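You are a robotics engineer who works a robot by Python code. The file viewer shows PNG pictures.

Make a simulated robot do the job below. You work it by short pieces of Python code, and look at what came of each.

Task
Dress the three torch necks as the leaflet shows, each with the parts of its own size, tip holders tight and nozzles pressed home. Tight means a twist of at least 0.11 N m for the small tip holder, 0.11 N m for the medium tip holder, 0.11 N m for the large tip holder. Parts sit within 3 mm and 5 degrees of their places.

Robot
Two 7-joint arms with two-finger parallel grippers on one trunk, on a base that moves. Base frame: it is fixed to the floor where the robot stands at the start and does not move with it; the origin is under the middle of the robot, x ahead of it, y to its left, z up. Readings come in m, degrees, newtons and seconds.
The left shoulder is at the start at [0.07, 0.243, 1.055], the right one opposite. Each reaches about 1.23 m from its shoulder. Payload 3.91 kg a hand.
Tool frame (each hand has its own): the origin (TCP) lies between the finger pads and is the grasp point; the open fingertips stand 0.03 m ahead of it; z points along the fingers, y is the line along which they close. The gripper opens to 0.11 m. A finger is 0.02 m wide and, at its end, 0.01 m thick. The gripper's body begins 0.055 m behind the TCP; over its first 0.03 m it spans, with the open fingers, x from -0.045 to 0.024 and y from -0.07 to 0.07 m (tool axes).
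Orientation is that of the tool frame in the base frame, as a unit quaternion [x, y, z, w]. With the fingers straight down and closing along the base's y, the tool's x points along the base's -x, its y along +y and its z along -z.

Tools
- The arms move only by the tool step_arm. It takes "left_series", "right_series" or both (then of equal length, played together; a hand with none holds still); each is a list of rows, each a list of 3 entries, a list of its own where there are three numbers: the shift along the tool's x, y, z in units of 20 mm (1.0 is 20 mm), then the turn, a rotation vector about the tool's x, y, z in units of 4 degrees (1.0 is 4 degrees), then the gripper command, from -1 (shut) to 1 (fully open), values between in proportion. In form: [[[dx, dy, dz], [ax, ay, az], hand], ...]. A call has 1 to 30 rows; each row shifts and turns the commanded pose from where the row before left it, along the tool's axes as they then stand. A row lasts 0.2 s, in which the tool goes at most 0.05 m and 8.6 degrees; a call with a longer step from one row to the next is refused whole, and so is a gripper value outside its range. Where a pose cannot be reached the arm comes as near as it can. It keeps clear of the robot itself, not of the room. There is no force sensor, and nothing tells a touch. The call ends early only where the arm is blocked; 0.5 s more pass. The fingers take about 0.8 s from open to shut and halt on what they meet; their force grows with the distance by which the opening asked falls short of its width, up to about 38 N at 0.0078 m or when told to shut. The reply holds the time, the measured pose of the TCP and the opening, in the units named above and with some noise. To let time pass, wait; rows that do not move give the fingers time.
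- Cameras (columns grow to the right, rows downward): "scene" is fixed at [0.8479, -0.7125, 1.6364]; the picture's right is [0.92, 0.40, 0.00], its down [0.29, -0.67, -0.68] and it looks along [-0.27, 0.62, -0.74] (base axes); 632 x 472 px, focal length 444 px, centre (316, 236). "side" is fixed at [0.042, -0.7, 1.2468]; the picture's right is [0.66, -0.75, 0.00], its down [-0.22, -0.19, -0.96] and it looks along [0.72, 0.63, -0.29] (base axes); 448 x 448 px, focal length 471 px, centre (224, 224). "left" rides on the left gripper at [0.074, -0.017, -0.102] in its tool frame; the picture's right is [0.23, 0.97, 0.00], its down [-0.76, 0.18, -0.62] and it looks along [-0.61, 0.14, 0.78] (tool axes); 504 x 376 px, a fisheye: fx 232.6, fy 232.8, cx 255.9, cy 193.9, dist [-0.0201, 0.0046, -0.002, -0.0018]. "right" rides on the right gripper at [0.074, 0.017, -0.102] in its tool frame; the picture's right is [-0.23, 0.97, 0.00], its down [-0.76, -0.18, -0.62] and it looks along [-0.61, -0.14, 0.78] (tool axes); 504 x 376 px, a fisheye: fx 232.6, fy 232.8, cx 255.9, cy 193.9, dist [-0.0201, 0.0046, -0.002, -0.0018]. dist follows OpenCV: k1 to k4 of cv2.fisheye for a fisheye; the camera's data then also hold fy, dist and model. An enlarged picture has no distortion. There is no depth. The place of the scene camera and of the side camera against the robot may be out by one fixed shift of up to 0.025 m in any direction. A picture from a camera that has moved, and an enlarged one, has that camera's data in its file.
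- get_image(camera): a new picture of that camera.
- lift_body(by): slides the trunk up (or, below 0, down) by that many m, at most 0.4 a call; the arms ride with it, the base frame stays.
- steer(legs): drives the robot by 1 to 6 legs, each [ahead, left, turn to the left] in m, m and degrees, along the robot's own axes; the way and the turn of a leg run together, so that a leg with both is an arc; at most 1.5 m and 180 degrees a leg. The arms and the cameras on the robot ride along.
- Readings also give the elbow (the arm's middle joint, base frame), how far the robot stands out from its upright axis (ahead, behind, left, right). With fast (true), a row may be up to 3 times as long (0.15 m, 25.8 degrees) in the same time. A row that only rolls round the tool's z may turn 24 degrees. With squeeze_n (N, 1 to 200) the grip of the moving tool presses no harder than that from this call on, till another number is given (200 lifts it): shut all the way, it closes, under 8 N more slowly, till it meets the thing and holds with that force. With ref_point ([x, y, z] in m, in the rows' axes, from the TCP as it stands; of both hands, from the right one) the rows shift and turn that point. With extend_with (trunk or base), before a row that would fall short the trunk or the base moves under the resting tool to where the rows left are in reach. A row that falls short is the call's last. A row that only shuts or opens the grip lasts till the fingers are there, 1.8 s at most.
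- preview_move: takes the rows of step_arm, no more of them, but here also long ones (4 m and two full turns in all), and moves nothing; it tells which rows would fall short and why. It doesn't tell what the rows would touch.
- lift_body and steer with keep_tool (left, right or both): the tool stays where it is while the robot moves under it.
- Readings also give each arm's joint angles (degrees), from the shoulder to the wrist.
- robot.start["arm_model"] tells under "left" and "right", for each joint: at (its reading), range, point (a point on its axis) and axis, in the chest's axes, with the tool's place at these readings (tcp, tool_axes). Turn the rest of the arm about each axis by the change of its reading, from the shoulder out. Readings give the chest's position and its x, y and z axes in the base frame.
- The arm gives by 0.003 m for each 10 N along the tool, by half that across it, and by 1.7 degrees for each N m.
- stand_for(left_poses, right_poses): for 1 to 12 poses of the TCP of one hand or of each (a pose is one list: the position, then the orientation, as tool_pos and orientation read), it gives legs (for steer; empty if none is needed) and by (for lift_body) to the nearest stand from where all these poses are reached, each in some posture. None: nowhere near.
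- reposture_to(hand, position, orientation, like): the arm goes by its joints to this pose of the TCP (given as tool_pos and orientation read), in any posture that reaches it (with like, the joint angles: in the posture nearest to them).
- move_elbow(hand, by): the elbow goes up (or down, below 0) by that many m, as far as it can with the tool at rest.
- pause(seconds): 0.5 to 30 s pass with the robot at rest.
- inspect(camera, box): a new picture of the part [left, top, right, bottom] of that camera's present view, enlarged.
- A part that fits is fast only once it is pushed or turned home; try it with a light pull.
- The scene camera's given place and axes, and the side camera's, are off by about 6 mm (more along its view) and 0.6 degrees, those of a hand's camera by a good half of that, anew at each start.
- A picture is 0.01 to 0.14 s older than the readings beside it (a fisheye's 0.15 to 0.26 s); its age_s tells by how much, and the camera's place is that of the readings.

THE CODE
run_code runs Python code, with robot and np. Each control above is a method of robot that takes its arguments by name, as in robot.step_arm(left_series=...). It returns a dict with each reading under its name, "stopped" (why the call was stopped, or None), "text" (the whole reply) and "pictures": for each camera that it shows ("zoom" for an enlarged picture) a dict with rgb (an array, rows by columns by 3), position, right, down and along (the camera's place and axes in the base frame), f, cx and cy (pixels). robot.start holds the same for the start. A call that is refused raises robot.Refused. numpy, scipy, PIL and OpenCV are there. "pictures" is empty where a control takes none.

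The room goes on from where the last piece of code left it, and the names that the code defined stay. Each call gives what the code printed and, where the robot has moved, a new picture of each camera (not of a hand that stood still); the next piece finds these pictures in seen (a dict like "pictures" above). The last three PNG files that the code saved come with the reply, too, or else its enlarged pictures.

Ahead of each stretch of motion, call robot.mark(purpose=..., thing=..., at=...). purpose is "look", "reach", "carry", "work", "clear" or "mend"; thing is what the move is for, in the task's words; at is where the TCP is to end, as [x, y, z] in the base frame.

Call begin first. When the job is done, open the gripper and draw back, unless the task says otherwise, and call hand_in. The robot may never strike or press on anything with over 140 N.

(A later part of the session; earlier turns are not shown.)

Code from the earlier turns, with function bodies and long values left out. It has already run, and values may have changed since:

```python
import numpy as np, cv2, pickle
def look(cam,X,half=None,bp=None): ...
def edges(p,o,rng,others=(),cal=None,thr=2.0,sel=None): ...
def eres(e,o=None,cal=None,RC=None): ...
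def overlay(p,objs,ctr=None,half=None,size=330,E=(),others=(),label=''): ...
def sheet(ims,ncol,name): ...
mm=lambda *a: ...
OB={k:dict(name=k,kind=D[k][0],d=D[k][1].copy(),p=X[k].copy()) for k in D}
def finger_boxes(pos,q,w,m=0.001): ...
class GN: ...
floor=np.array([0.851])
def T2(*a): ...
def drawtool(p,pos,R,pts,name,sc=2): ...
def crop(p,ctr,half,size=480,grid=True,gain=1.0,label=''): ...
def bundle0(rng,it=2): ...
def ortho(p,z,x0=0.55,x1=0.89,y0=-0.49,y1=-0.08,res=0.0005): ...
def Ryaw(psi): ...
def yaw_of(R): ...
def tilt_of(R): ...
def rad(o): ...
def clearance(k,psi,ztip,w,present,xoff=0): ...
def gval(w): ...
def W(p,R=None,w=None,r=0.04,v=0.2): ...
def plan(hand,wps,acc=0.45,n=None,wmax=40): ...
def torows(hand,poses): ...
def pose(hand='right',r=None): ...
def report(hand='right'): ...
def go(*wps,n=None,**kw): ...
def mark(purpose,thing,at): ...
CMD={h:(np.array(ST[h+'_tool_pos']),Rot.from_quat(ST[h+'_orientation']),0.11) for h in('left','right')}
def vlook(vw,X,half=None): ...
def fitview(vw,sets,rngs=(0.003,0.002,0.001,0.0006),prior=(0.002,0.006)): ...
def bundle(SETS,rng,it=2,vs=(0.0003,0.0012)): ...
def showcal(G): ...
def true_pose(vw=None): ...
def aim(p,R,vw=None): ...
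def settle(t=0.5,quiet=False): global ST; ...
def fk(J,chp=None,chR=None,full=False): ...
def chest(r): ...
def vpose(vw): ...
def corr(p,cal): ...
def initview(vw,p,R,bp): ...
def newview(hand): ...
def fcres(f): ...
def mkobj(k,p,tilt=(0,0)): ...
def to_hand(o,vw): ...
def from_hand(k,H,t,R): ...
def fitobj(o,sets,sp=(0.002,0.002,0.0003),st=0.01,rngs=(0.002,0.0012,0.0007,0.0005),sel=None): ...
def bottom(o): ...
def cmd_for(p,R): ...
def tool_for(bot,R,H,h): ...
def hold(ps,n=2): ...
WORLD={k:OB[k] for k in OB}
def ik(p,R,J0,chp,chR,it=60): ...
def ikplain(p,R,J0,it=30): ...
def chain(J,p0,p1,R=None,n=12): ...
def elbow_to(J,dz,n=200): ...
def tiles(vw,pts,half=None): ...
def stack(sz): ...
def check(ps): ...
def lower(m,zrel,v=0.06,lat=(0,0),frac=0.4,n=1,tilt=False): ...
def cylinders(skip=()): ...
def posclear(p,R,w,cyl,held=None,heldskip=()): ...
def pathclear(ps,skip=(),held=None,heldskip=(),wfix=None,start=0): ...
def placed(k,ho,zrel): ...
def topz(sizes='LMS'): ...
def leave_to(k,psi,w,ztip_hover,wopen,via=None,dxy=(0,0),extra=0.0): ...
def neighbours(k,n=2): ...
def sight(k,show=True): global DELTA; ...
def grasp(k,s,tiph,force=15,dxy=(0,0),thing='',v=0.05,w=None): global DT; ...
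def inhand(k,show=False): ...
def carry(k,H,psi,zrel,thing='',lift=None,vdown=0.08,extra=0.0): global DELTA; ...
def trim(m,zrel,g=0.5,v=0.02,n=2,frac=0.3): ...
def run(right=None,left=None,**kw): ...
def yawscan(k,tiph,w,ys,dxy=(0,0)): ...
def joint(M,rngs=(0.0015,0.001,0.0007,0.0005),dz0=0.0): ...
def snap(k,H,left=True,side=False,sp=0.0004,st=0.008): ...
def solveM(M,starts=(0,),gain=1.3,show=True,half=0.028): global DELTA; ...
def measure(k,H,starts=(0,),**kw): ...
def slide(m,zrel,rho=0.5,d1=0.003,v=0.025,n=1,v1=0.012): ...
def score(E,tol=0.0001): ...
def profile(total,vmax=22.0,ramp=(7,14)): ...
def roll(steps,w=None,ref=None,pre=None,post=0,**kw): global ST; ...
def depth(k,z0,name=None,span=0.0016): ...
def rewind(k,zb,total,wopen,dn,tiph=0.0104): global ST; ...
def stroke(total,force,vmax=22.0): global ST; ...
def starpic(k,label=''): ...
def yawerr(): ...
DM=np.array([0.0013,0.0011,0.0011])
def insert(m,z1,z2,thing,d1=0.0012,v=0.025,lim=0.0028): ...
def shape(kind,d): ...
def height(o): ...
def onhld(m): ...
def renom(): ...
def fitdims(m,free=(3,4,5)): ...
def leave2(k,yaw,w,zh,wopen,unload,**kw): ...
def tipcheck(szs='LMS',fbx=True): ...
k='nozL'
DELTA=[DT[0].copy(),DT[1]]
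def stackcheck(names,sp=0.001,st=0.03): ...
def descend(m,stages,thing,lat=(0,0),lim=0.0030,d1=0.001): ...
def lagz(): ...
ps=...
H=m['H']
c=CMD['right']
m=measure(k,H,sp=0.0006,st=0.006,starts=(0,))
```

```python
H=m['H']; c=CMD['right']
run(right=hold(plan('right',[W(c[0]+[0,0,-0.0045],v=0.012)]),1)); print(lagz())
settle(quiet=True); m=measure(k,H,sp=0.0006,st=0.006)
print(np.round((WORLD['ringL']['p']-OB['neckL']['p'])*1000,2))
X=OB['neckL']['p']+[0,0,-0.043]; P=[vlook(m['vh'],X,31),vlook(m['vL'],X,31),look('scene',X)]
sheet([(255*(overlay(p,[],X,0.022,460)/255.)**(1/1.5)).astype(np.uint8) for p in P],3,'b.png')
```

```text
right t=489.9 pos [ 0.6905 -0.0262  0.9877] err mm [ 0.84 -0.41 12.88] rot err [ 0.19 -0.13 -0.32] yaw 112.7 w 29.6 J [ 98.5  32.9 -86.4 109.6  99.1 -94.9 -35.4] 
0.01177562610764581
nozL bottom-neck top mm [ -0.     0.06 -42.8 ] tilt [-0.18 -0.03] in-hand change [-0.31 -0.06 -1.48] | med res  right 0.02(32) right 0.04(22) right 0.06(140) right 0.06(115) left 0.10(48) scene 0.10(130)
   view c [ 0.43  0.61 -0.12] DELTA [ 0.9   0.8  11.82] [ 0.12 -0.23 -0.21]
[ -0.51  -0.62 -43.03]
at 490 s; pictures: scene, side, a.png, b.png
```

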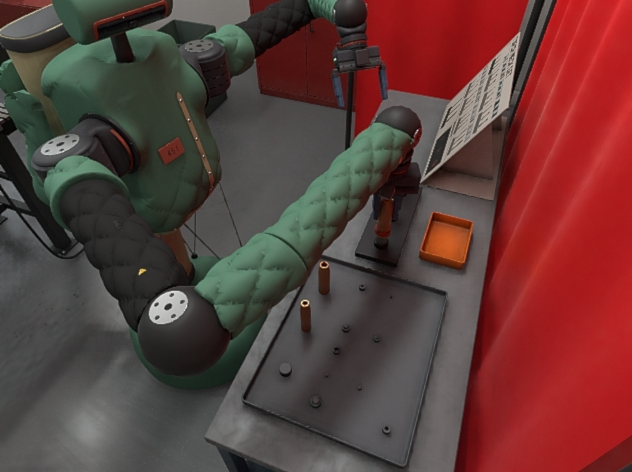

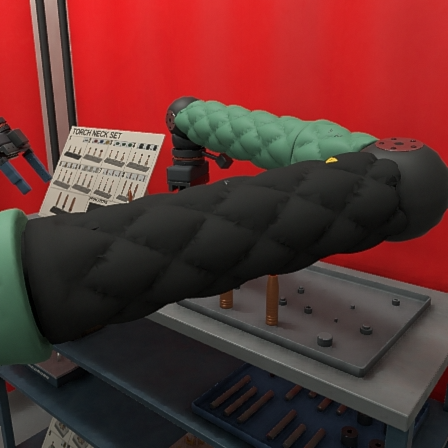

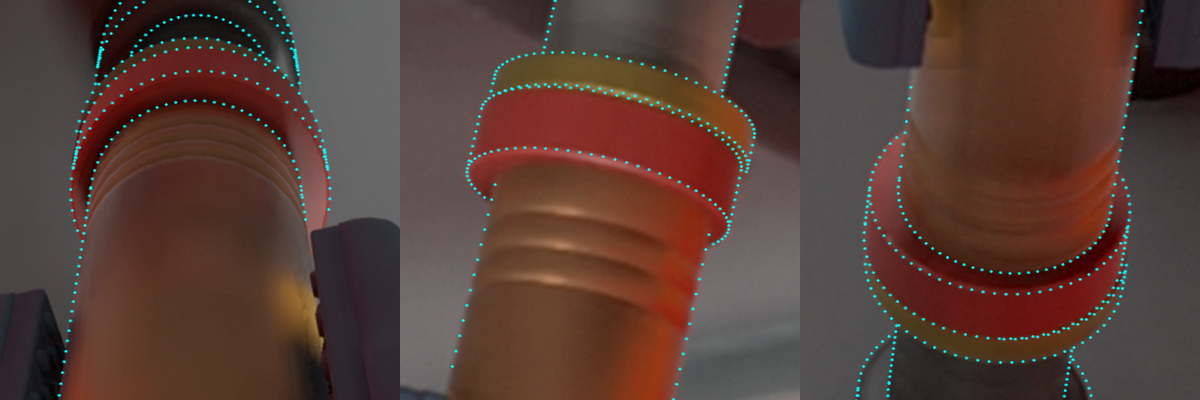

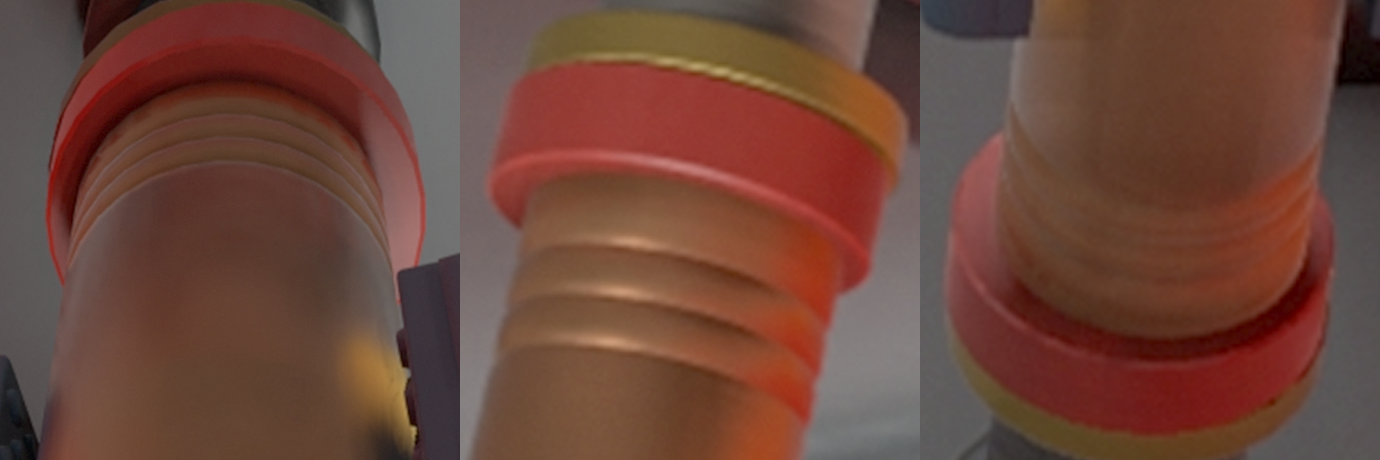

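```python
H=m['H']; c=CMD['right']
up=DELTA[0][2]-DM[2]+0.0026
mark('work','large nozzle',c[0]+DM+[0,0,up]); run(right=hold(plan('right',[W(c[0]+[0,0,up],v=0.025)]),1)); print(lagz())
settle(quiet=True); m=measure(k,H,sp=0.0006,st=0.006)
```

```text
right t=491.5 pos [ 0.6909 -0.0263  0.9877] err mm [ 1.24 -0.51 -0.44] rot err [ 0.22  0.13 -0.16] yaw 112.8 w 29.6 J [ 99.3  33.  -86.8 109.7  99.9 -94.6 -35.5] 
-0.0015399189194909115
nozL bottom-neck top mm [  0.    -0.02 -42.26] tilt [ 0.09 -0.27] in-hand change [ 0.09  0.02 -0.16] | med res  right 0.04(66) right 0.04(55) right 0.05(137) right 0.05(116) left 0.12(80) scene 0.08(162)
   view c [ 0.22 -0.52  0.06] DELTA [ 1.2   0.5  -1.11] [ 0.3   0.03 -0.16]
at 492 s; pictures: scene, side, a.png
```

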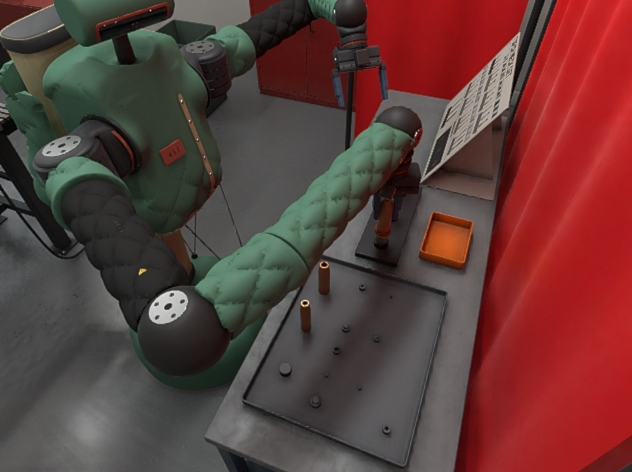

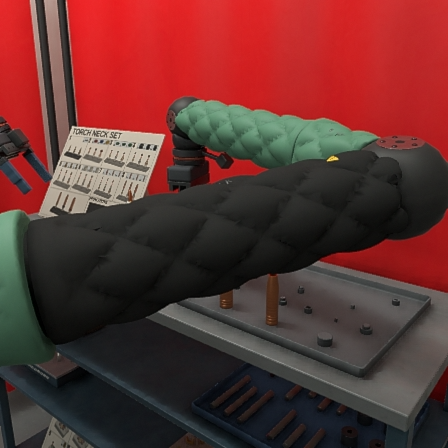

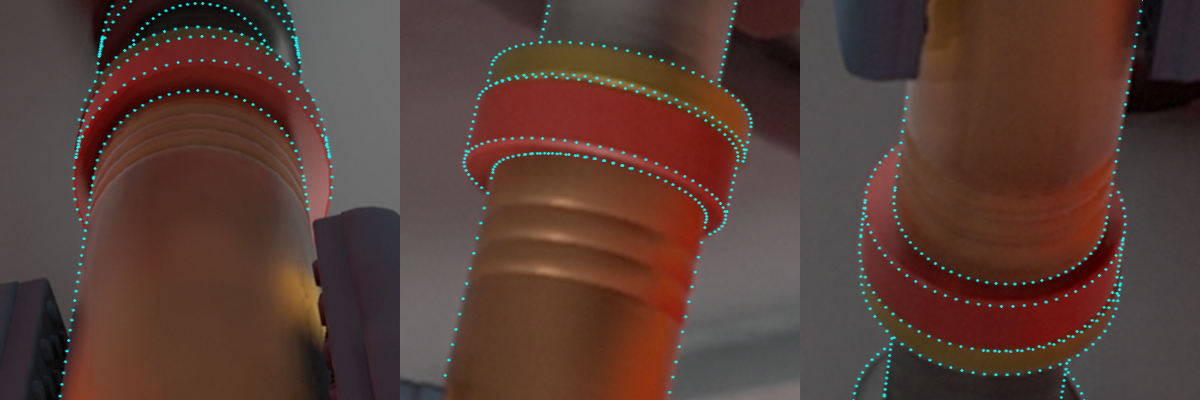

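```python
c=CMD['right']; z0=c[0]+[0,0,-0.0024]
pr=plan('right',[W(z0+[0,0,-0.009],v=0.03)]); mark('work','large nozzle',z0+DM); run(right=hold(pr,1)); print(lagz())
placed('nozL',m['ho'],-0.0425); WORLD['nozL']['p'][:2]=OB['neckL']['p'][:2]
for n in ('tipL','difL','hldL','slvL','grnL'): HID=globals().setdefault('HID',{}); HID[n]=WORLD.pop(n)
k='nozM'
op,ps,tgt,cl=leave2(k,113,0.046,floor[0]+0.078,0.048,0.009)
for q in ps: print(np.round(q[0],4),round(yaw_of(q[1]),1),round(q[2],4))
if cl>0.005:
    mark('clear','large nozzle',z0+DM); run(right=op,quiet=True)
    mark('reach','medium nozzle',tgt); run(right=ps); settle(quiet=True); s=sight(k)
    so=stackcheck(['nozL','ringL'],st=0.01)
```

```text
right t=492.9 pos [ 0.6906 -0.0262  0.9875] err mm [ 0.94 -0.41 10.76] rot err [ 0.1  -0.06 -0.25] yaw 112.7 w 29.6 J [ 99.   32.9 -86.8 109.5  99.5 -94.7 -35.6] 
0.009660081080509076
clear: nozL/finger 8.1@2, nozM/finger 10.2@10, nozL/upfinger 28.5@5 | rows 13
[ 0.6897 -0.0258  0.9942] 113.0 0.048
[ 0.6897 -0.0258  1.019 ] 113.0 0.048
[ 0.6895 -0.0261  1.0482] 113.0 0.048
[ 0.6788 -0.0495  1.0536] 113.0 0.0477
[ 0.6633 -0.0833  1.0422] 113.0 0.0473
[ 0.6479 -0.1171  1.0308] 113.0 0.0469
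[ 0.6339 -0.1476  1.0205] 113.0 0.0465
[ 0.6241 -0.1689  1.0122] 113.0 0.046
[ 0.6181 -0.1822  0.9996] 113.0 0.046
[ 0.6151 -0.1887  0.9817] 113.0 0.046
[ 0.6148 -0.1894  0.9665] 113.0 0.046
[ 0.6148 -0.1894  0.9614] 113.0 0.046
[ 0.6148 -0.1894  0.9614] 113.0 0.046
right t=496.8 pos [ 0.6146 -0.1886  0.9634] err mm [-0.16  0.81  2.02] rot err [ 0.06  0.1  -0.25] yaw 112.7 w 45.6 J [ 97.5  53.  -86.2 124.8  99.1 -95.3 -40.4] 
nozM tool-part xy mm [-0.18  0.29] tips over floor 78.9 tilt [ 0.1  -0.01] part shift [ 0.   -0.05  0.03] view c [ 0.77 -0.23  0.24] DELTA [0.12 0.69 1.73] [ 0.01  0.1  -0.2 ] ['nozM', 'nozS']
nozL bottom [  0.01   0.07 -42.35] top 45.52 [ 0.05 -0.13]
ringL bottom [ -0.54  -0.53 -52.04] top -42.96 [ 0.02 -0.01]
at 497 s; pictures: scene, right, side, a.png, b.png
```

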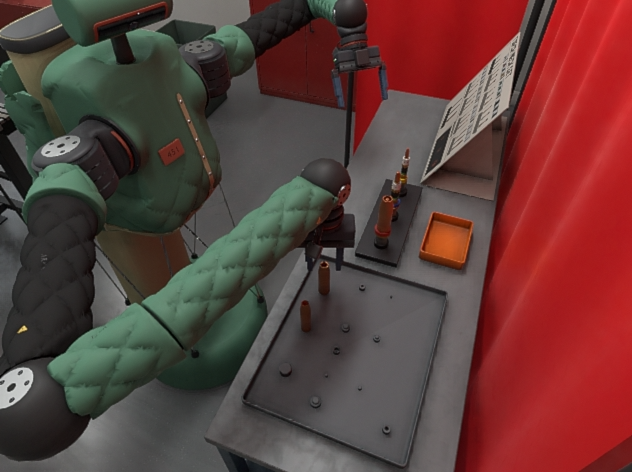

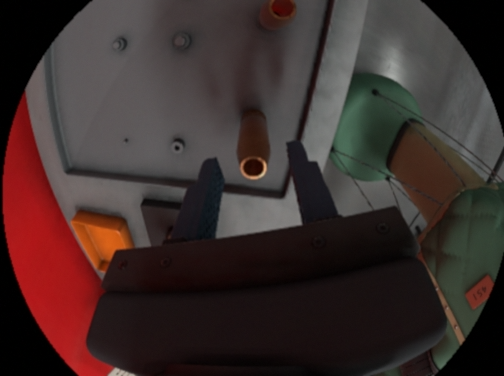

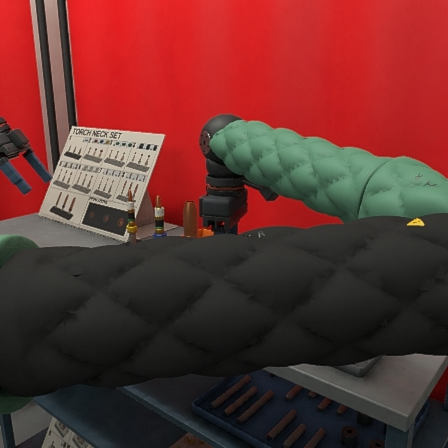

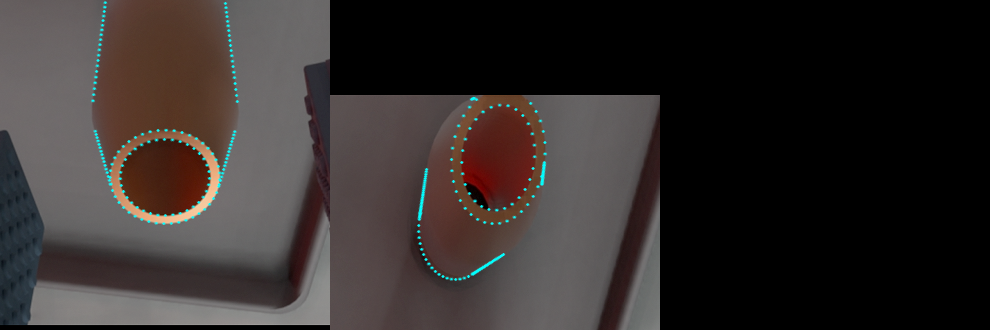

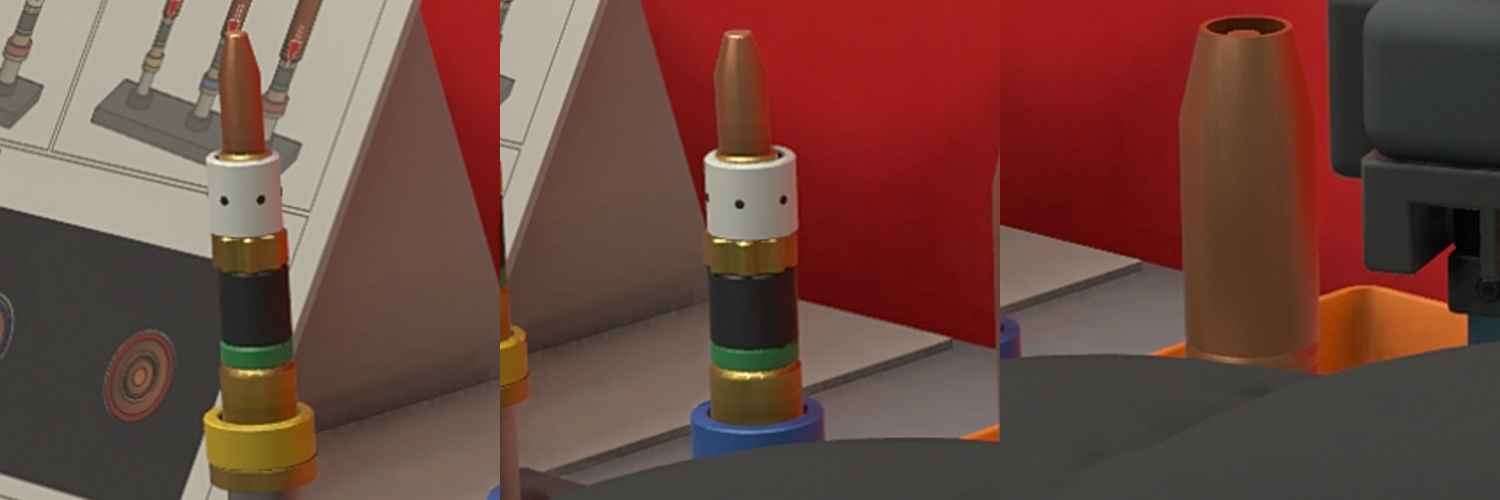

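```python
WORLD['nozL']['p'][:]=so['nozL']['p']
grasp(k,s,0.038,force=200,thing='medium nozzle',v=0.08); H=inhand(k)
ps,tg=carry(k,H,113,0.0215,vdown=0.06,lift=1.055)
for q in ps: print(np.round(q[0],4),round(yaw_of(q[1]),1),round(q[2],4))
for o in stack('M'): print(o['name'],np.round((o['p']-OB['neckM']['p'])*1000,2))
```

```text
clear: nozS/body 61.5@1, nozS/upfinger 69.6@0 | rows 4
right t=499.4 pos [ 0.6143 -0.1896  0.9237] err mm [-0.52 -0.05  2.6 ] rot err [-0.03  0.16 -0.25] yaw 112.7 w 25.0 J [ 95.5  53.3 -88.4 125.4  96.  -93.  -40.5] 
nozM in hand [ -0.67   0.11 -18.28] axis [-0.06  0.21] bottom beyond tips 39.6 shift [-0.44  0.45  0.29] w 25.0 d 24.9
clear: tipM/finger 17.3@18, nozL/held 27.3@9, nozL/finger 55.7@7, nozS/body 61.2@1, nozS/upfinger 69.8@2 | rows 20
[ 0.6148 -0.1896  0.9293] 113.0 0.0
[ 0.6148 -0.1896  0.9534] 113.0 0.0
[ 0.6148 -0.1896  0.982 ] 113.0 0.0
[ 0.6148 -0.1896  1.0106] 113.0 0.0
[ 0.6153 -0.1878  1.0391] 113.0 0.0
[ 0.6202 -0.17    1.0633] 113.0 0.0
[ 0.6294 -0.1366  1.0791] 113.0 0.0
[ 0.6388 -0.1027  1.0942] 113.0 0.0
[ 0.6485 -0.0674  1.1047] 113.0 0.0
[ 0.6586 -0.0309  1.1092] 113.0 0.0
[0.6686 0.0055 1.1094] 113.0 0.0
[0.6766 0.0346 1.1094] 113.0 0.0
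[0.6821 0.0542 1.1093] 113.0 0.0
[0.685  0.0647 1.1043] 113.0 0.0
[0.686  0.0684 1.0937] 113.0 0.0
[0.686  0.0685 1.0822] 113.0 0.0
[0.686  0.0685 1.0708] 113.0 0.0
[0.686  0.0685 1.0594] 113.0 0.0
[0.686  0.0685 1.0545] 113.0 0.0
[0.686  0.0685 1.0545] 113.0 0.0
neckM [0. 0. 0.]
ringM [  0.5    0.39 -42.9 ]
grnM [  0.64   0.22 -25.42]
slvM [ 0.72 -0.26 -8.87]
hldM [ 0.16 -0.28 17.74]
difM [ 0.56 -0.05 16.17]
tipM [-0.15  0.72 43.85]
at 499 s; pictures: scene, right, side, b.png
```

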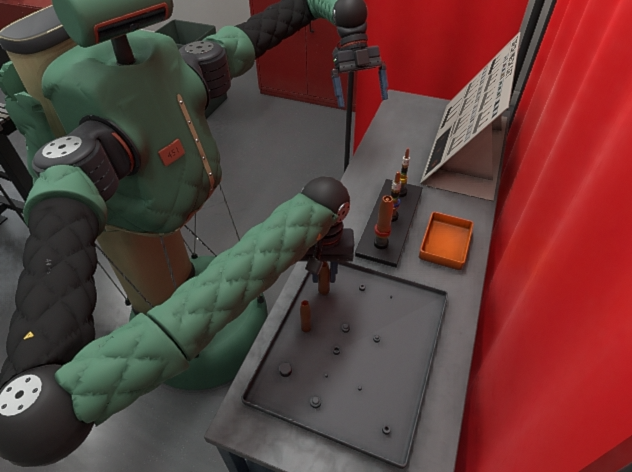

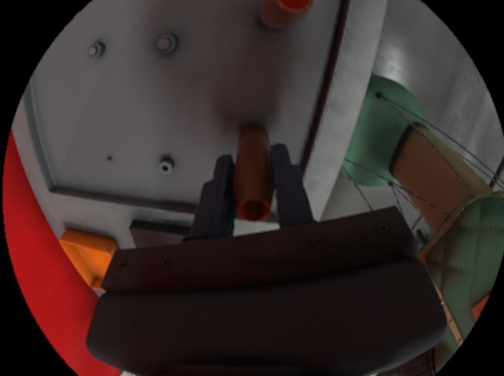

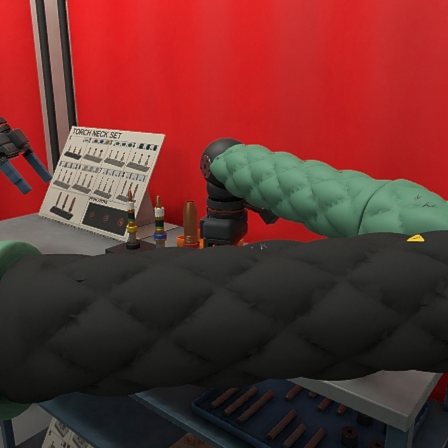

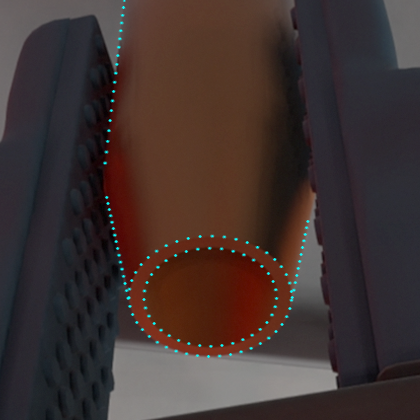

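```python
CEN={'M':dict(dif=(0.8,-0.44),slv=(0.54,0.1),grn=(0.4,0.25),ring=(0.45,0.42)),'S':dict(dif=(-0.14,0.39),slv=(0.39,-0.07),grn=(0.17,-0.07),ring=(-0.6,-0.3))}
def recen(sz):
    for a,v in CEN[sz].items():
        if a+sz in WORLD: WORLD[a+sz]['p'][:2]=OB['neck'+sz]['p'][:2]+np.array(v)/1000
recen('M'); recen('S')
mark('carry','medium nozzle',tg); run(right=ps); settle(quiet=True)
m=measure(k,H,sp=0.0004,st=0.006)
for o in stack('M'): print(o['name'],np.round((o['p']-OB['neckM']['p'])*1000,2))
```

```text
right t=503.8 pos [0.6878 0.0705 1.0549] err mm [1.81 2.01 0.37] rot err [-0.03  0.16 -0.25] yaw 112.7 w 25.0 J [103.9  22.7 -85.2 102.5 104.6 -96.9 -31.7] 
nozM bottom-neck top mm [ 0.41 -0.04 21.32] tilt [0.01 0.03] in-hand change [ 0.28  0.09 -0.31] | med res  right 0.03(66) right 0.04(40) right 0.07(142) left 0.06(71) scene 0.08(171)
   view c [-0.33 -0.12  0.25] DELTA [1.96 1.18 0.4 ] [-0.17  0.21 -0.22]
neckM [0. 0. 0.]
ringM [  0.45   0.45 -42.88]
grnM [  0.44   0.02 -25.44]
slvM [ 0.49  0.04 -8.92]
hldM [ 0.04  0.23 17.33]
difM [ 0.82 -0.46 16.12]
tipM [-0.16  0.8  43.78]
at 504 s; pictures: scene, right, side, a.png
```

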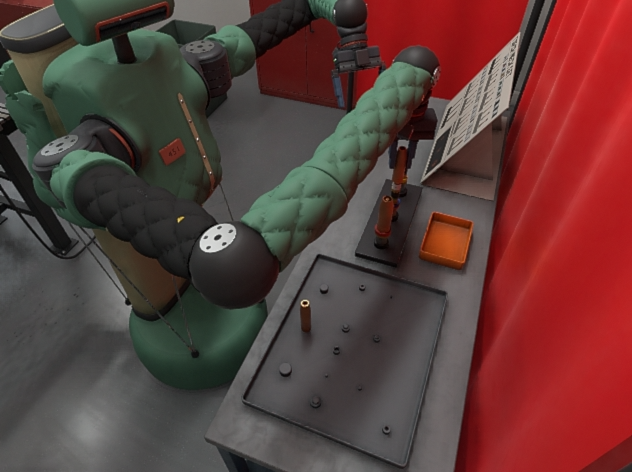

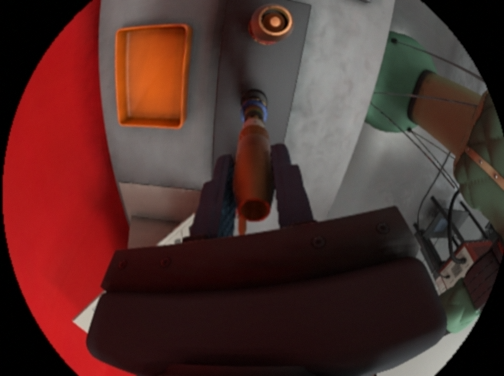

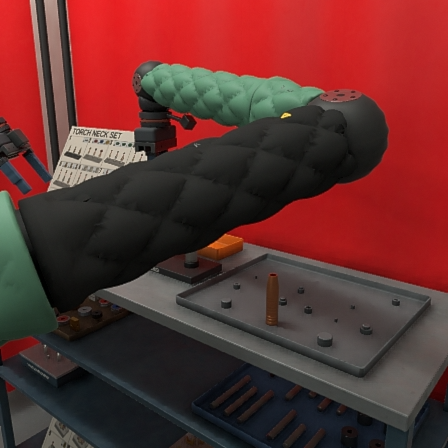

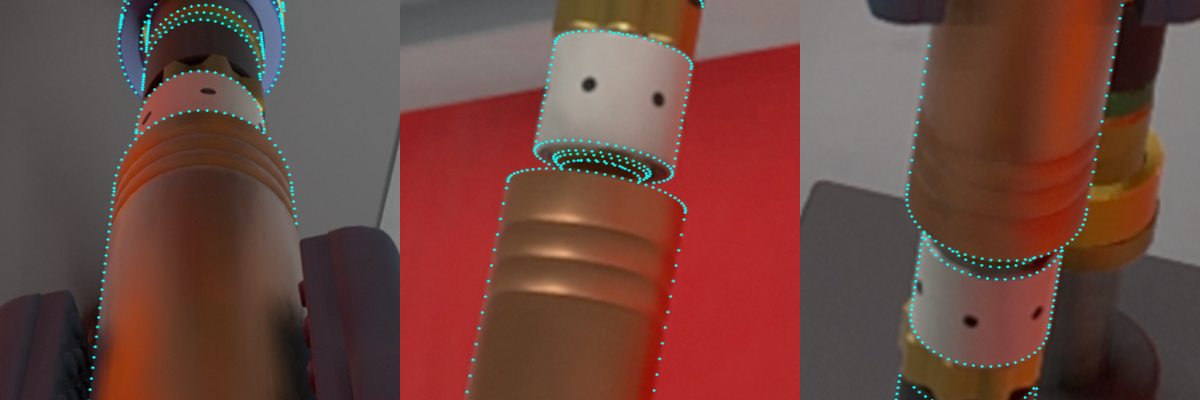

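```python
DMN=np.array([0.0013,0.0013,0.0010])
def anchor(m):
    global KK,EE
    KK=m['off']-m['t']; EE=(m['t']-CMD['right'][0]-DMN)*[0.5,0.5,0]
def stepto(aim,z,v=0.02,d1=0.002):
    global EE
    c=CMD['right']; tg=np.r_[np.array(aim)/1000,z/1000]-KK-DMN-EE; dz=tg[2]-c[0][2]
    ps=plan('right',[W([tg[0],tg[1],c[0][2]+max(-d1,dz*0.5)],r=0.001,v=min(v,0.012)),W(tg,v=v)])
    run(right=ps,quiet=True); e=pose()[0]-CMD['right'][0]-DMN; EE=(0.4*EE+0.3*e)*[1,1,0]
    print('to',aim,z,'rows',len(ps),'err',np.round(e*1000,1)); return e[2]*1000
H=m['H']; anchor(m); mark('carry','medium nozzle',CMD['right'][0]+DMN+[0,0,-0.058])
lag=stepto((0.75,-0.4),11.3,v=0.015,d1=0.0015)
if lag<2.4: lag=stepto((0.35,-0.1),-4.8,v=0.03,d1=0.005)
settle(quiet=True); m=measure(k,H,sp=0.0004,st=0.006)
```

```text
to (0.75, -0.4) 11.3 rows 4 err [-0.3  0.6  0.2]
to (0.35, -0.1) -4.8 rows 5 err [-0.3 -1.4 -1. ]
nozM bottom-neck top mm [-0.26 -1.03 -5.33] tilt [0.12 0.12] in-hand change [-0.   -0.07 -0.01] | med res  right 0.03(66) right 0.04(48) right 0.06(142) left 0.08(74) left 0.06(24) scene 0.10(172)
   view c [0.69 0.18 0.12] DELTA [0.83 0.63 0.47] [-0.23  0.25 -0.2 ]
at 507 s; pictures: scene, right, side, a.png
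```

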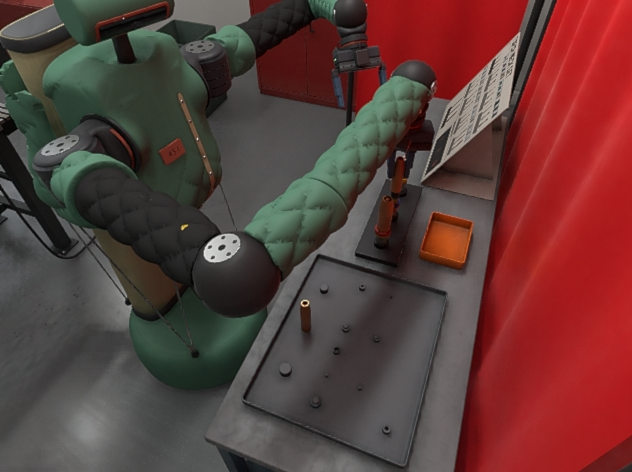

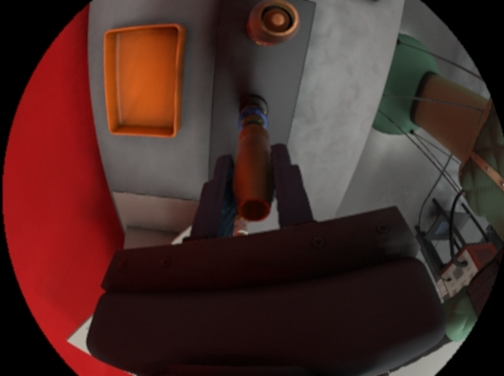

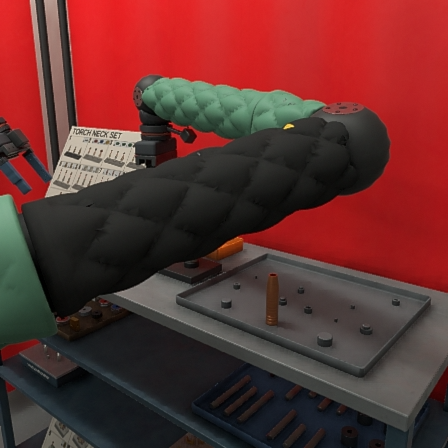

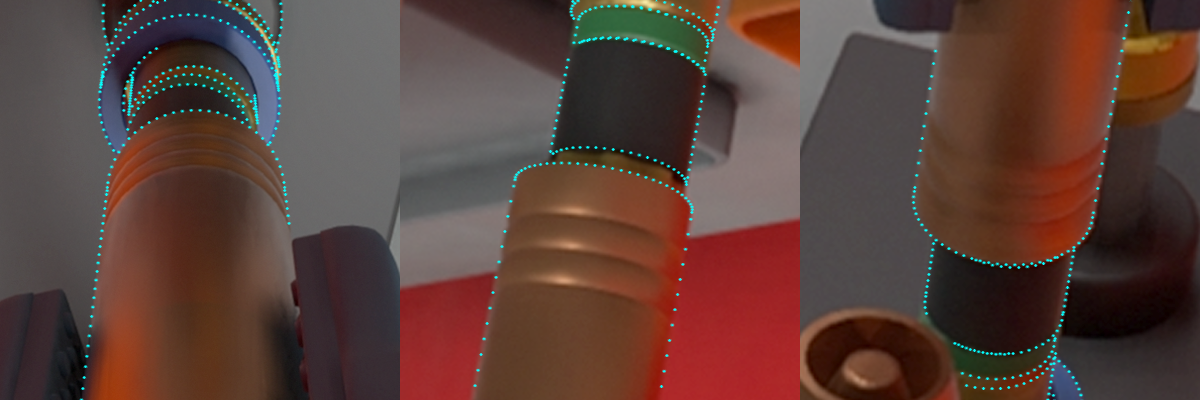

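```python
H=m['H']; anchor(m)
lag=stepto((0.65,0.25),-13.5,v=0.012,d1=0.0006)
if lag<2.4: lag=stepto((0.45,0.15),-22.0,v=0.03,d1=0.004)
settle(quiet=True); m=measure(k,H,sp=0.0004,st=0.006)
for o in stack('M'): print(o['name'],np.round((o['p']-OB['neckM']['p'])*1000,2))
```

```text
to (0.65, 0.25) -13.5 rows 5 err [ 0.6 -1.2 -1.3]
to (0.45, 0.15) -22.0 rows 3 err [-0.7 -0.5 -1.3]
nozM bottom-neck top mm [  0.46   0.18 -23.08] tilt [0.1  0.05] in-hand change [-0.12 -0.03  0.15] | med res  right 0.03(66) right 0.04(51) right 0.06(142) left 0.06(73) left 0.05(36) scene 0.11(164)
   view c [ 0.24  0.04 -0.12] DELTA [1.38 0.63 0.07] [-0.16  0.21 -0.2 ]
neckM [0. 0. 0.]
ringM [  0.41   0.5  -42.85]
grnM [  0.41   0.53 -25.5 ]
slvM [ 0.62  0.75 -9.17]
hldM [ 0.04  0.23 17.33]
difM [ 0.82 -0.46 16.12]
tipM [-0.16  0.8  43.78]
at 510 s; pictures: scene, right, side, a.png
```

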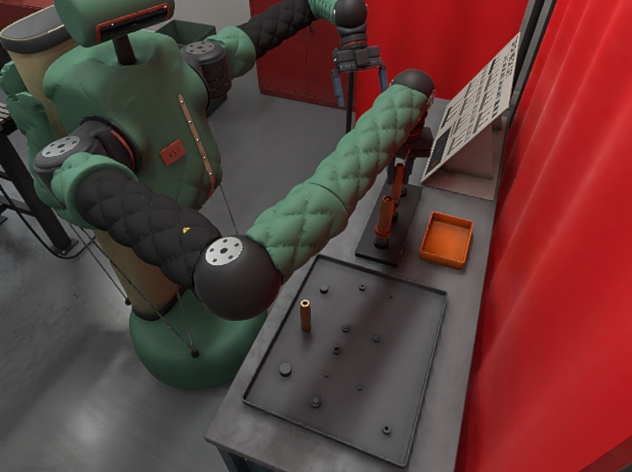

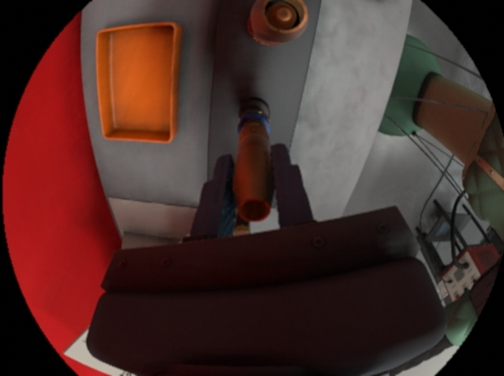

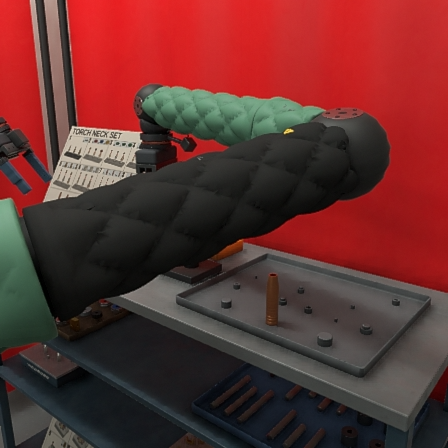

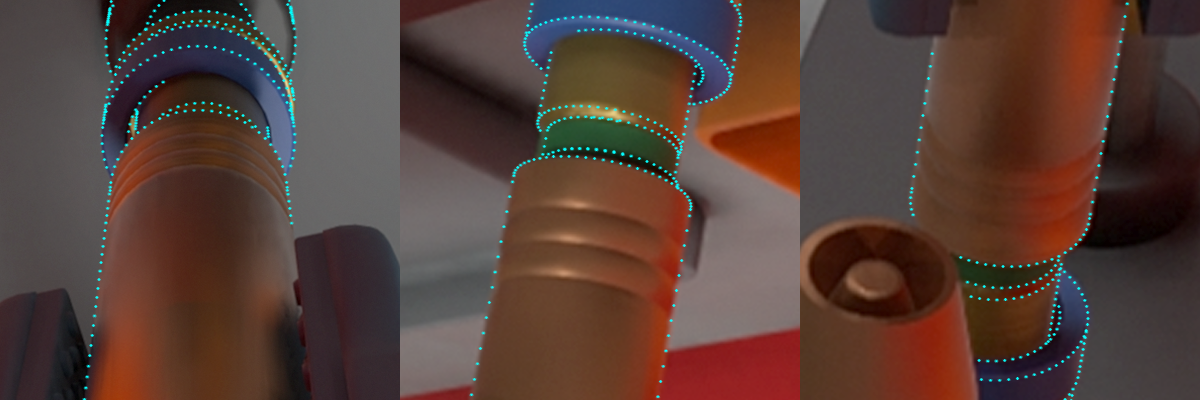

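```python
H=m['H']; anchor(m)
lag=stepto((0.25,0.2),-29.5,v=0.014,d1=0.001)
if lag<2.2: lag=stepto((0.0,0.0),-35.5,v=0.012,d1=0.0006)
if lag<2.2:
    c=CMD['right']; mark('work','medium nozzle',c[0]+DMN+[0,0,-0.007])
    run(right=hold(plan('right',[W(c[0]+[0,0,-0.0170],v=0.016)]),1))
settle(quiet=True); m=measure(k,H,sp=0.0006,st=0.006)
```

```text
to (0.25, 0.2) -29.5 rows 3 err [ 0.5 -1.2 -1.9]
to (0.0, 0.0) -35.5 rows 3 err [1.  0.  0.6]
right t=513.9 pos [0.6884 0.0692 0.99  ] err mm [2.23 0.41 9.75] rot err [-0.13  0.22 -0.41] yaw 112.6 w 25.2 J [100.3  23.2 -87.7 104.4 100.6 -93.5 -30.9] 
nozM bottom-neck top mm [  0.04  -0.02 -42.47] tilt [ 0.2 -0. ] in-hand change [-0.14 -0.07 -1.58] | med res  right 0.03(63) right 0.03(53) right 0.05(144) left 0.08(75) left 0.10(47) scene 0.09(146)
   view c [ 0.4  -0.05 -0.41] DELTA [1.65 0.59 9.45] [-0.02  0.18 -0.41]
at 514 s; pictures: scene, right, side, a.png
```

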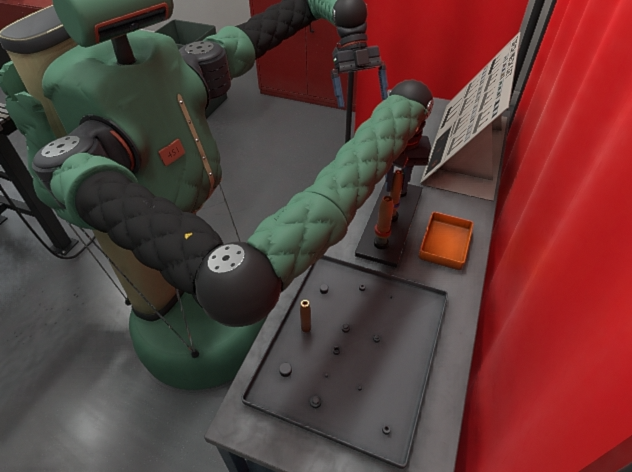

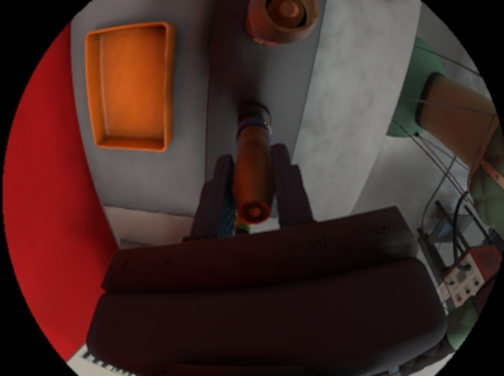

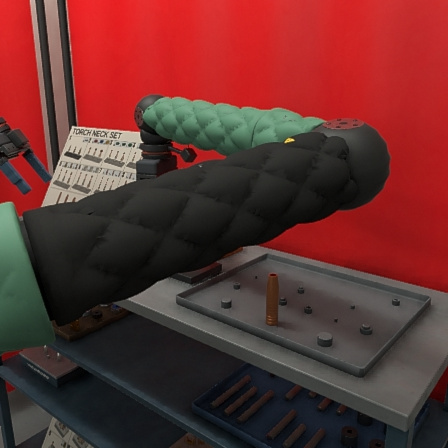

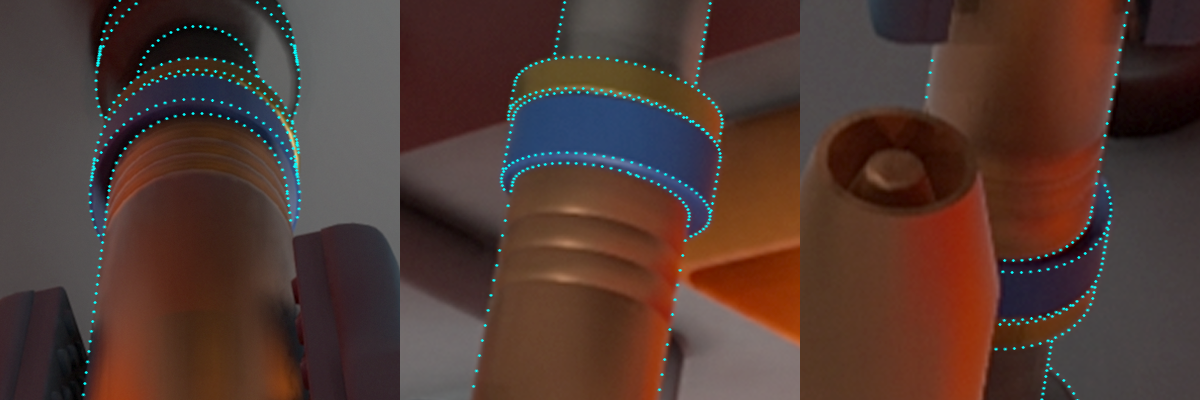

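```python
H=m['H']; c=CMD['right']
up=DELTA[0][2]-DMN[2]+0.0030
mark('work','medium nozzle',c[0]+DMN+[0,0,up]); run(right=hold(plan('right',[W(c[0]+[0,0,up],v=0.025)]),1)); print(lagz())
settle(quiet=True); m=measure(k,H,sp=0.0006,st=0.006)
```

```text
right t=515.2 pos [0.6886 0.0693 0.99  ] err mm [ 2.43  0.51 -1.71] rot err [-0.06  0.32 -0.25] yaw 112.7 w 24.9 J [100.3  23.3 -87.5 104.6 100.7 -93.7 -30.9] 
-0.0028083195093134942
nozM bottom-neck top mm [  0.01   0.   -42.38] tilt [ 0.2  -0.08] in-hand change [ 0.1   0.01 -0.19] | med res  right 0.03(65) right 0.02(54) right 0.05(141) left 0.07(64) left 0.06(44) scene 0.10(144)
   view c [0.47 0.02 0.05] DELTA [ 1.6   0.61 -2.1 ] [ 0.01  0.18 -0.2 ]
at 516 s; pictures: scene, side, a.png
```

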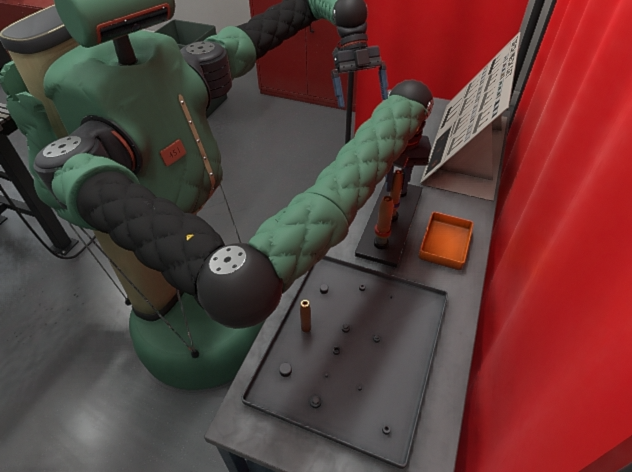

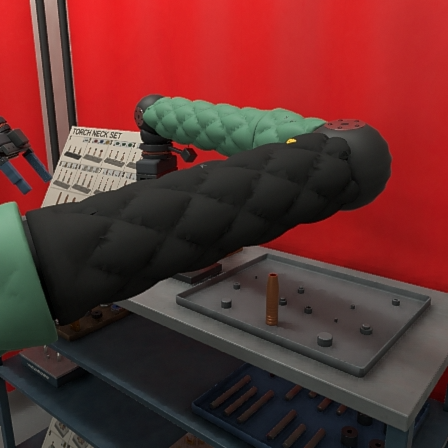

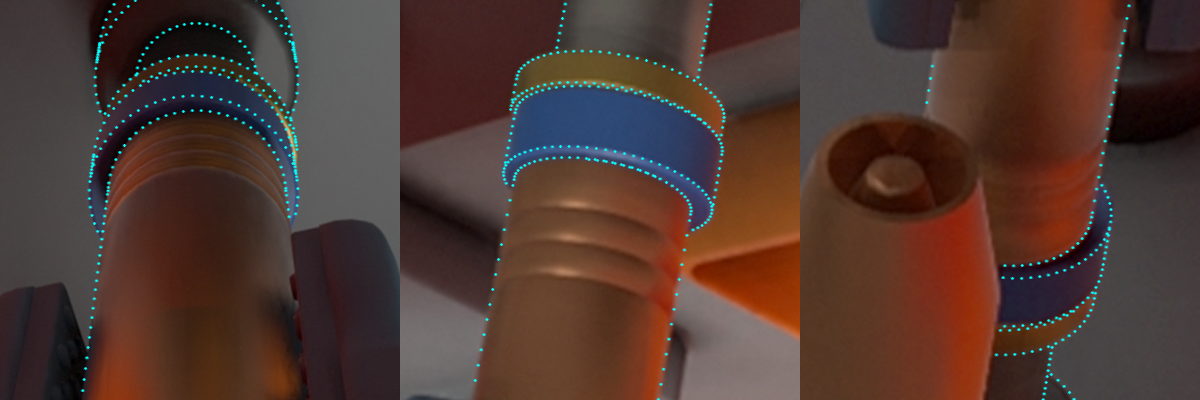

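```python
placed('nozM',m['ho'],-0.0424); WORLD['nozM']['p'][:2]=OB['neckM']['p'][:2]
for n in ('tipM','difM','hldM','slvM','grnM'): HID[n]=WORLD.pop(n)
k='nozS'
op,ps,tgt,cl=leave2(k,113,0.042,floor[0]+0.078,0.044,-0.0025,extra=0.004)
for q in ps: print(np.round(q[0],4),round(yaw_of(q[1]),1),round(q[2],4))
if cl>0.005:
    mark('clear','medium nozzle',op[0][0]+DM); run(right=op,quiet=True)
    mark('reach','small nozzle',tgt); run(right=ps); settle(quiet=True); s=sight(k)
    so=stackcheck(['nozL','nozM','ringM','difS','slvS','grnS','tipS'],st=0.01)
```

```text
clear: nozM/finger 8.5@2, nozS/finger 10.3@15, nozL/finger 16.8@6, nozL/upfinger 40.5@7, nozL/body 81.4@9 | rows 18
[0.6862 0.0688 0.9975] 113.0 0.044
[0.6862 0.0688 1.0218] 113.0 0.044
[0.6861 0.0687 1.0506] 113.0 0.044
[0.6809 0.0465 1.0658] 113.0 0.044
[0.6723 0.0091 1.0655] 113.0 0.044
[ 0.6643 -0.0283  1.0622] 113.0 0.044
[ 0.6572 -0.0655  1.0558] 113.0 0.0437
[ 0.6505 -0.1024  1.0476] 113.0 0.0434
[ 0.6438 -0.1393  1.0395] 113.0 0.0431
[ 0.6372 -0.1763  1.0313] 113.0 0.0428
[ 0.6305 -0.2132  1.0232] 113.0 0.0426
[ 0.6248 -0.2448  1.0162] 113.0 0.0423
[ 0.6209 -0.2666  1.0103] 113.0 0.042
[ 0.6182 -0.2815  0.9988] 113.0 0.042
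[ 0.6169 -0.2886  0.9812] 113.0 0.042
[ 0.6168 -0.2893  0.9664] 113.0 0.042
[ 0.6168 -0.2893  0.9614] 113.0 0.042
[ 0.6168 -0.2893  0.9614] 113.0 0.042
right t=521.0 pos [ 0.6152 -0.289   0.9625] err mm [-1.59  0.35  1.12] rot err [-0.06 -0.1   0.  ] yaw 113.0 w 41.9 J [ 97.7  63.3 -86.7 124.6  98.4 -96.4 -50.9] 
nozS tool-part xy mm [-0.37  0.23] tips over floor 77.6 tilt [0.04 0.05] part shift [-0.01 -0.01  0.01] view c [ 0.92  0.11 -0.53] DELTA [-0.07  0.63  0.38] [-0.05  0.04 -0.07] ['nozS']
nozL bottom [  0.06   0.01 -42.39] top 45.48 [-0.01 -0.01]
nozM bottom [  0.07  -0.   -42.35] top 45.54 [-0.06 -0.1 ]
ringM bottom [  0.47   0.48 -52.12] top -43.0 [-0.04 -0.03]
difS bottom [-0.18  0.43 -0.21] top 15.96 [-0.02  0.  ]
slvS bottom [  0.32  -0.05 -25.2 ] top -8.95 [-0.    0.03]
grnS bottom [  0.09   0.   -29.98] top -25.31 [ 0.01 -0.  ]
tipS bottom [0.08 0.03 9.89] top 43.59 [0.04 0.5 ]
at 522 s; pictures: scene, right, side, a.png, b.png
```

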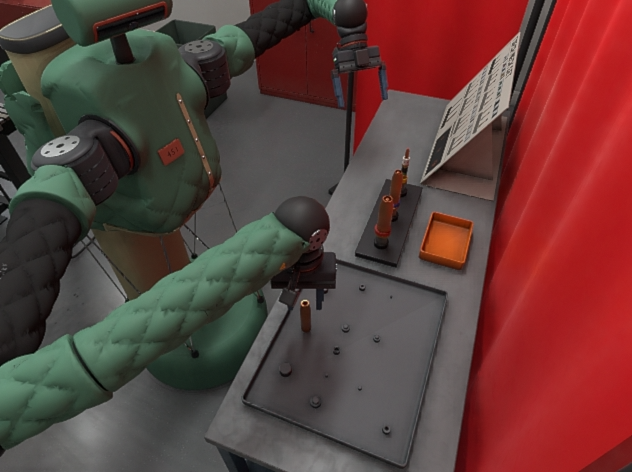

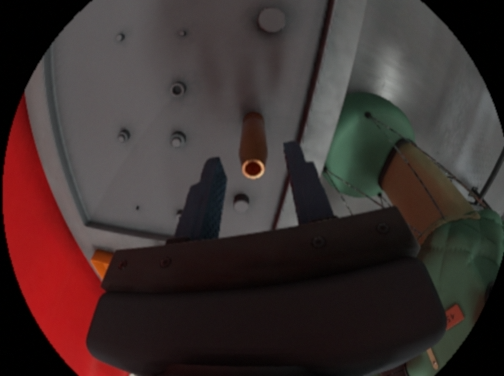

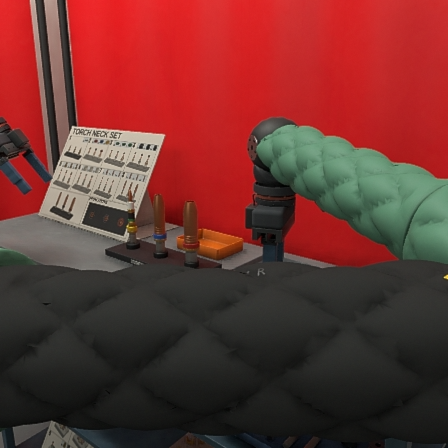

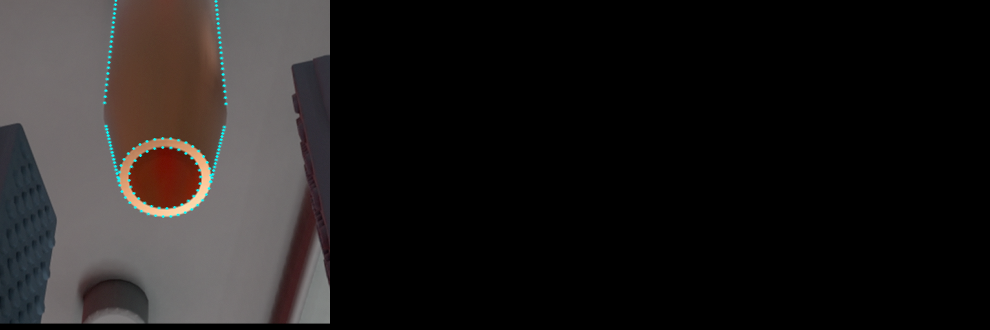

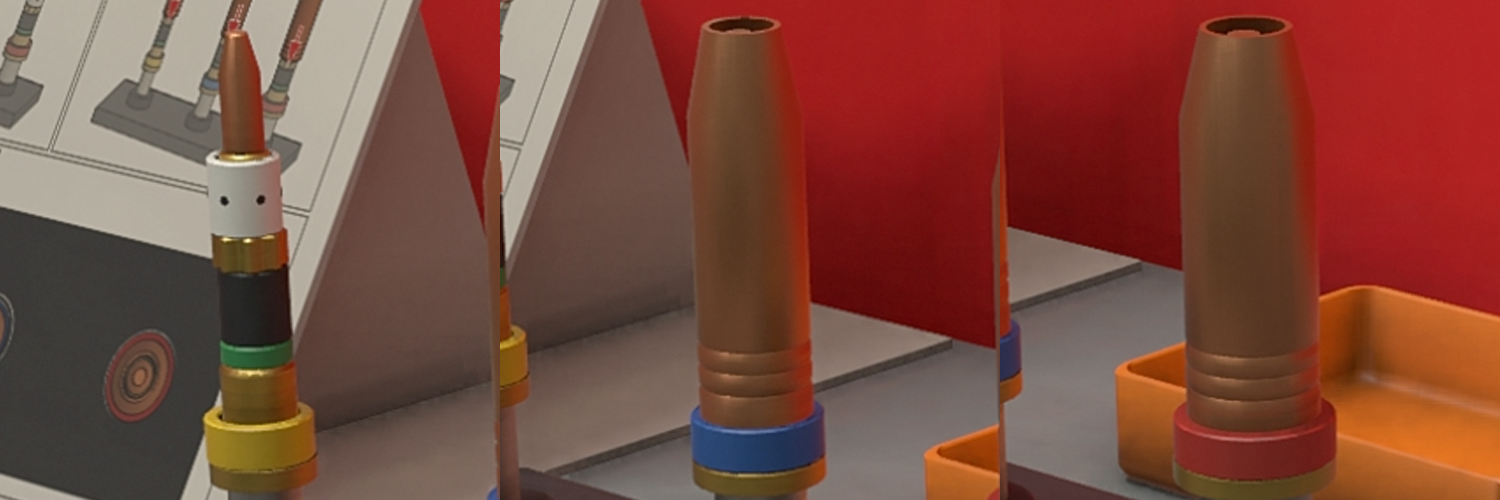

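```python
for n in ('nozL','nozM'): WORLD[n]['p'][:]=so[n]['p']
grasp(k,s,0.038,force=200,thing='small nozzle',v=0.08); H=inhand(k)
ps,tg=carry(k,H,113,0.0215,vdown=0.06,lift=1.0)
for q in ps: print(np.round(q[0],4),round(yaw_of(q[1]),1),round(q[2],4))
```

```text
clear: peg/finger 41.0@2 | rows 4
right t=523.5 pos [ 0.6165 -0.2877  0.9222] err mm [-0.39  1.72  0.69] rot err [ 0.03 -0.16  0.  ] yaw 113.0 w 20.8 J [ 94.4  63.6 -87.7 125.4  94.7 -93.7 -50.9] 
nozS in hand [  1.09   0.12 -20.32] axis [0.21 0.05] bottom beyond tips 37.5 shift [-0.27 -0.18  0.02] w 20.8 d 21.0
clear: tipS/finger 15.5@21, nozL/held 28.4@10, nozM/held 30.9@12, peg/finger 49.7@1, nozL/finger 54.6@8 | rows 23
[ 0.6169 -0.2894  0.9302] 113.0 0.0
[ 0.6169 -0.2894  0.9556] 113.0 0.0
[ 0.6172 -0.2875  0.985 ] 113.0 0.0
[ 0.6196 -0.2705  1.0085] 113.0 0.0
[ 0.6244 -0.2371  1.0256] 113.0 0.0
[ 0.6295 -0.202   1.0428] 113.0 0.0
[ 0.6345 -0.1669  1.0599] 113.0 0.0
[ 0.6396 -0.1318  1.0771] 113.0 0.0
[ 0.6447 -0.0964  1.0935] 113.0 0.0
[ 0.6501 -0.0589  1.104 ] 113.0 0.0
[ 0.6557 -0.0201  1.1074] 113.0 0.0
[0.6613 0.0189 1.1074] 113.0 0.0
[0.6669 0.0579 1.1074] 113.0 0.0
[0.6725 0.0965 1.1074] 113.0 0.0
[0.6769 0.1275 1.1074] 113.0 0.0
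[0.6799 0.1482 1.1073] 113.0 0.0
[0.6816 0.1597 1.1035] 113.0 0.0
[0.6823 0.1646 1.093 ] 113.0 0.0
[0.6823 0.1648 1.0812] 113.0 0.0
[0.6823 0.1648 1.0694] 113.0 0.0
[0.6823 0.1648 1.0577] 113.0 0.0
[0.6823 0.1648 1.0524] 113.0 0.0
[0.6823 0.1648 1.0524] 113.0 0.0
at 524 s; pictures: scene, right, side, b.png
```

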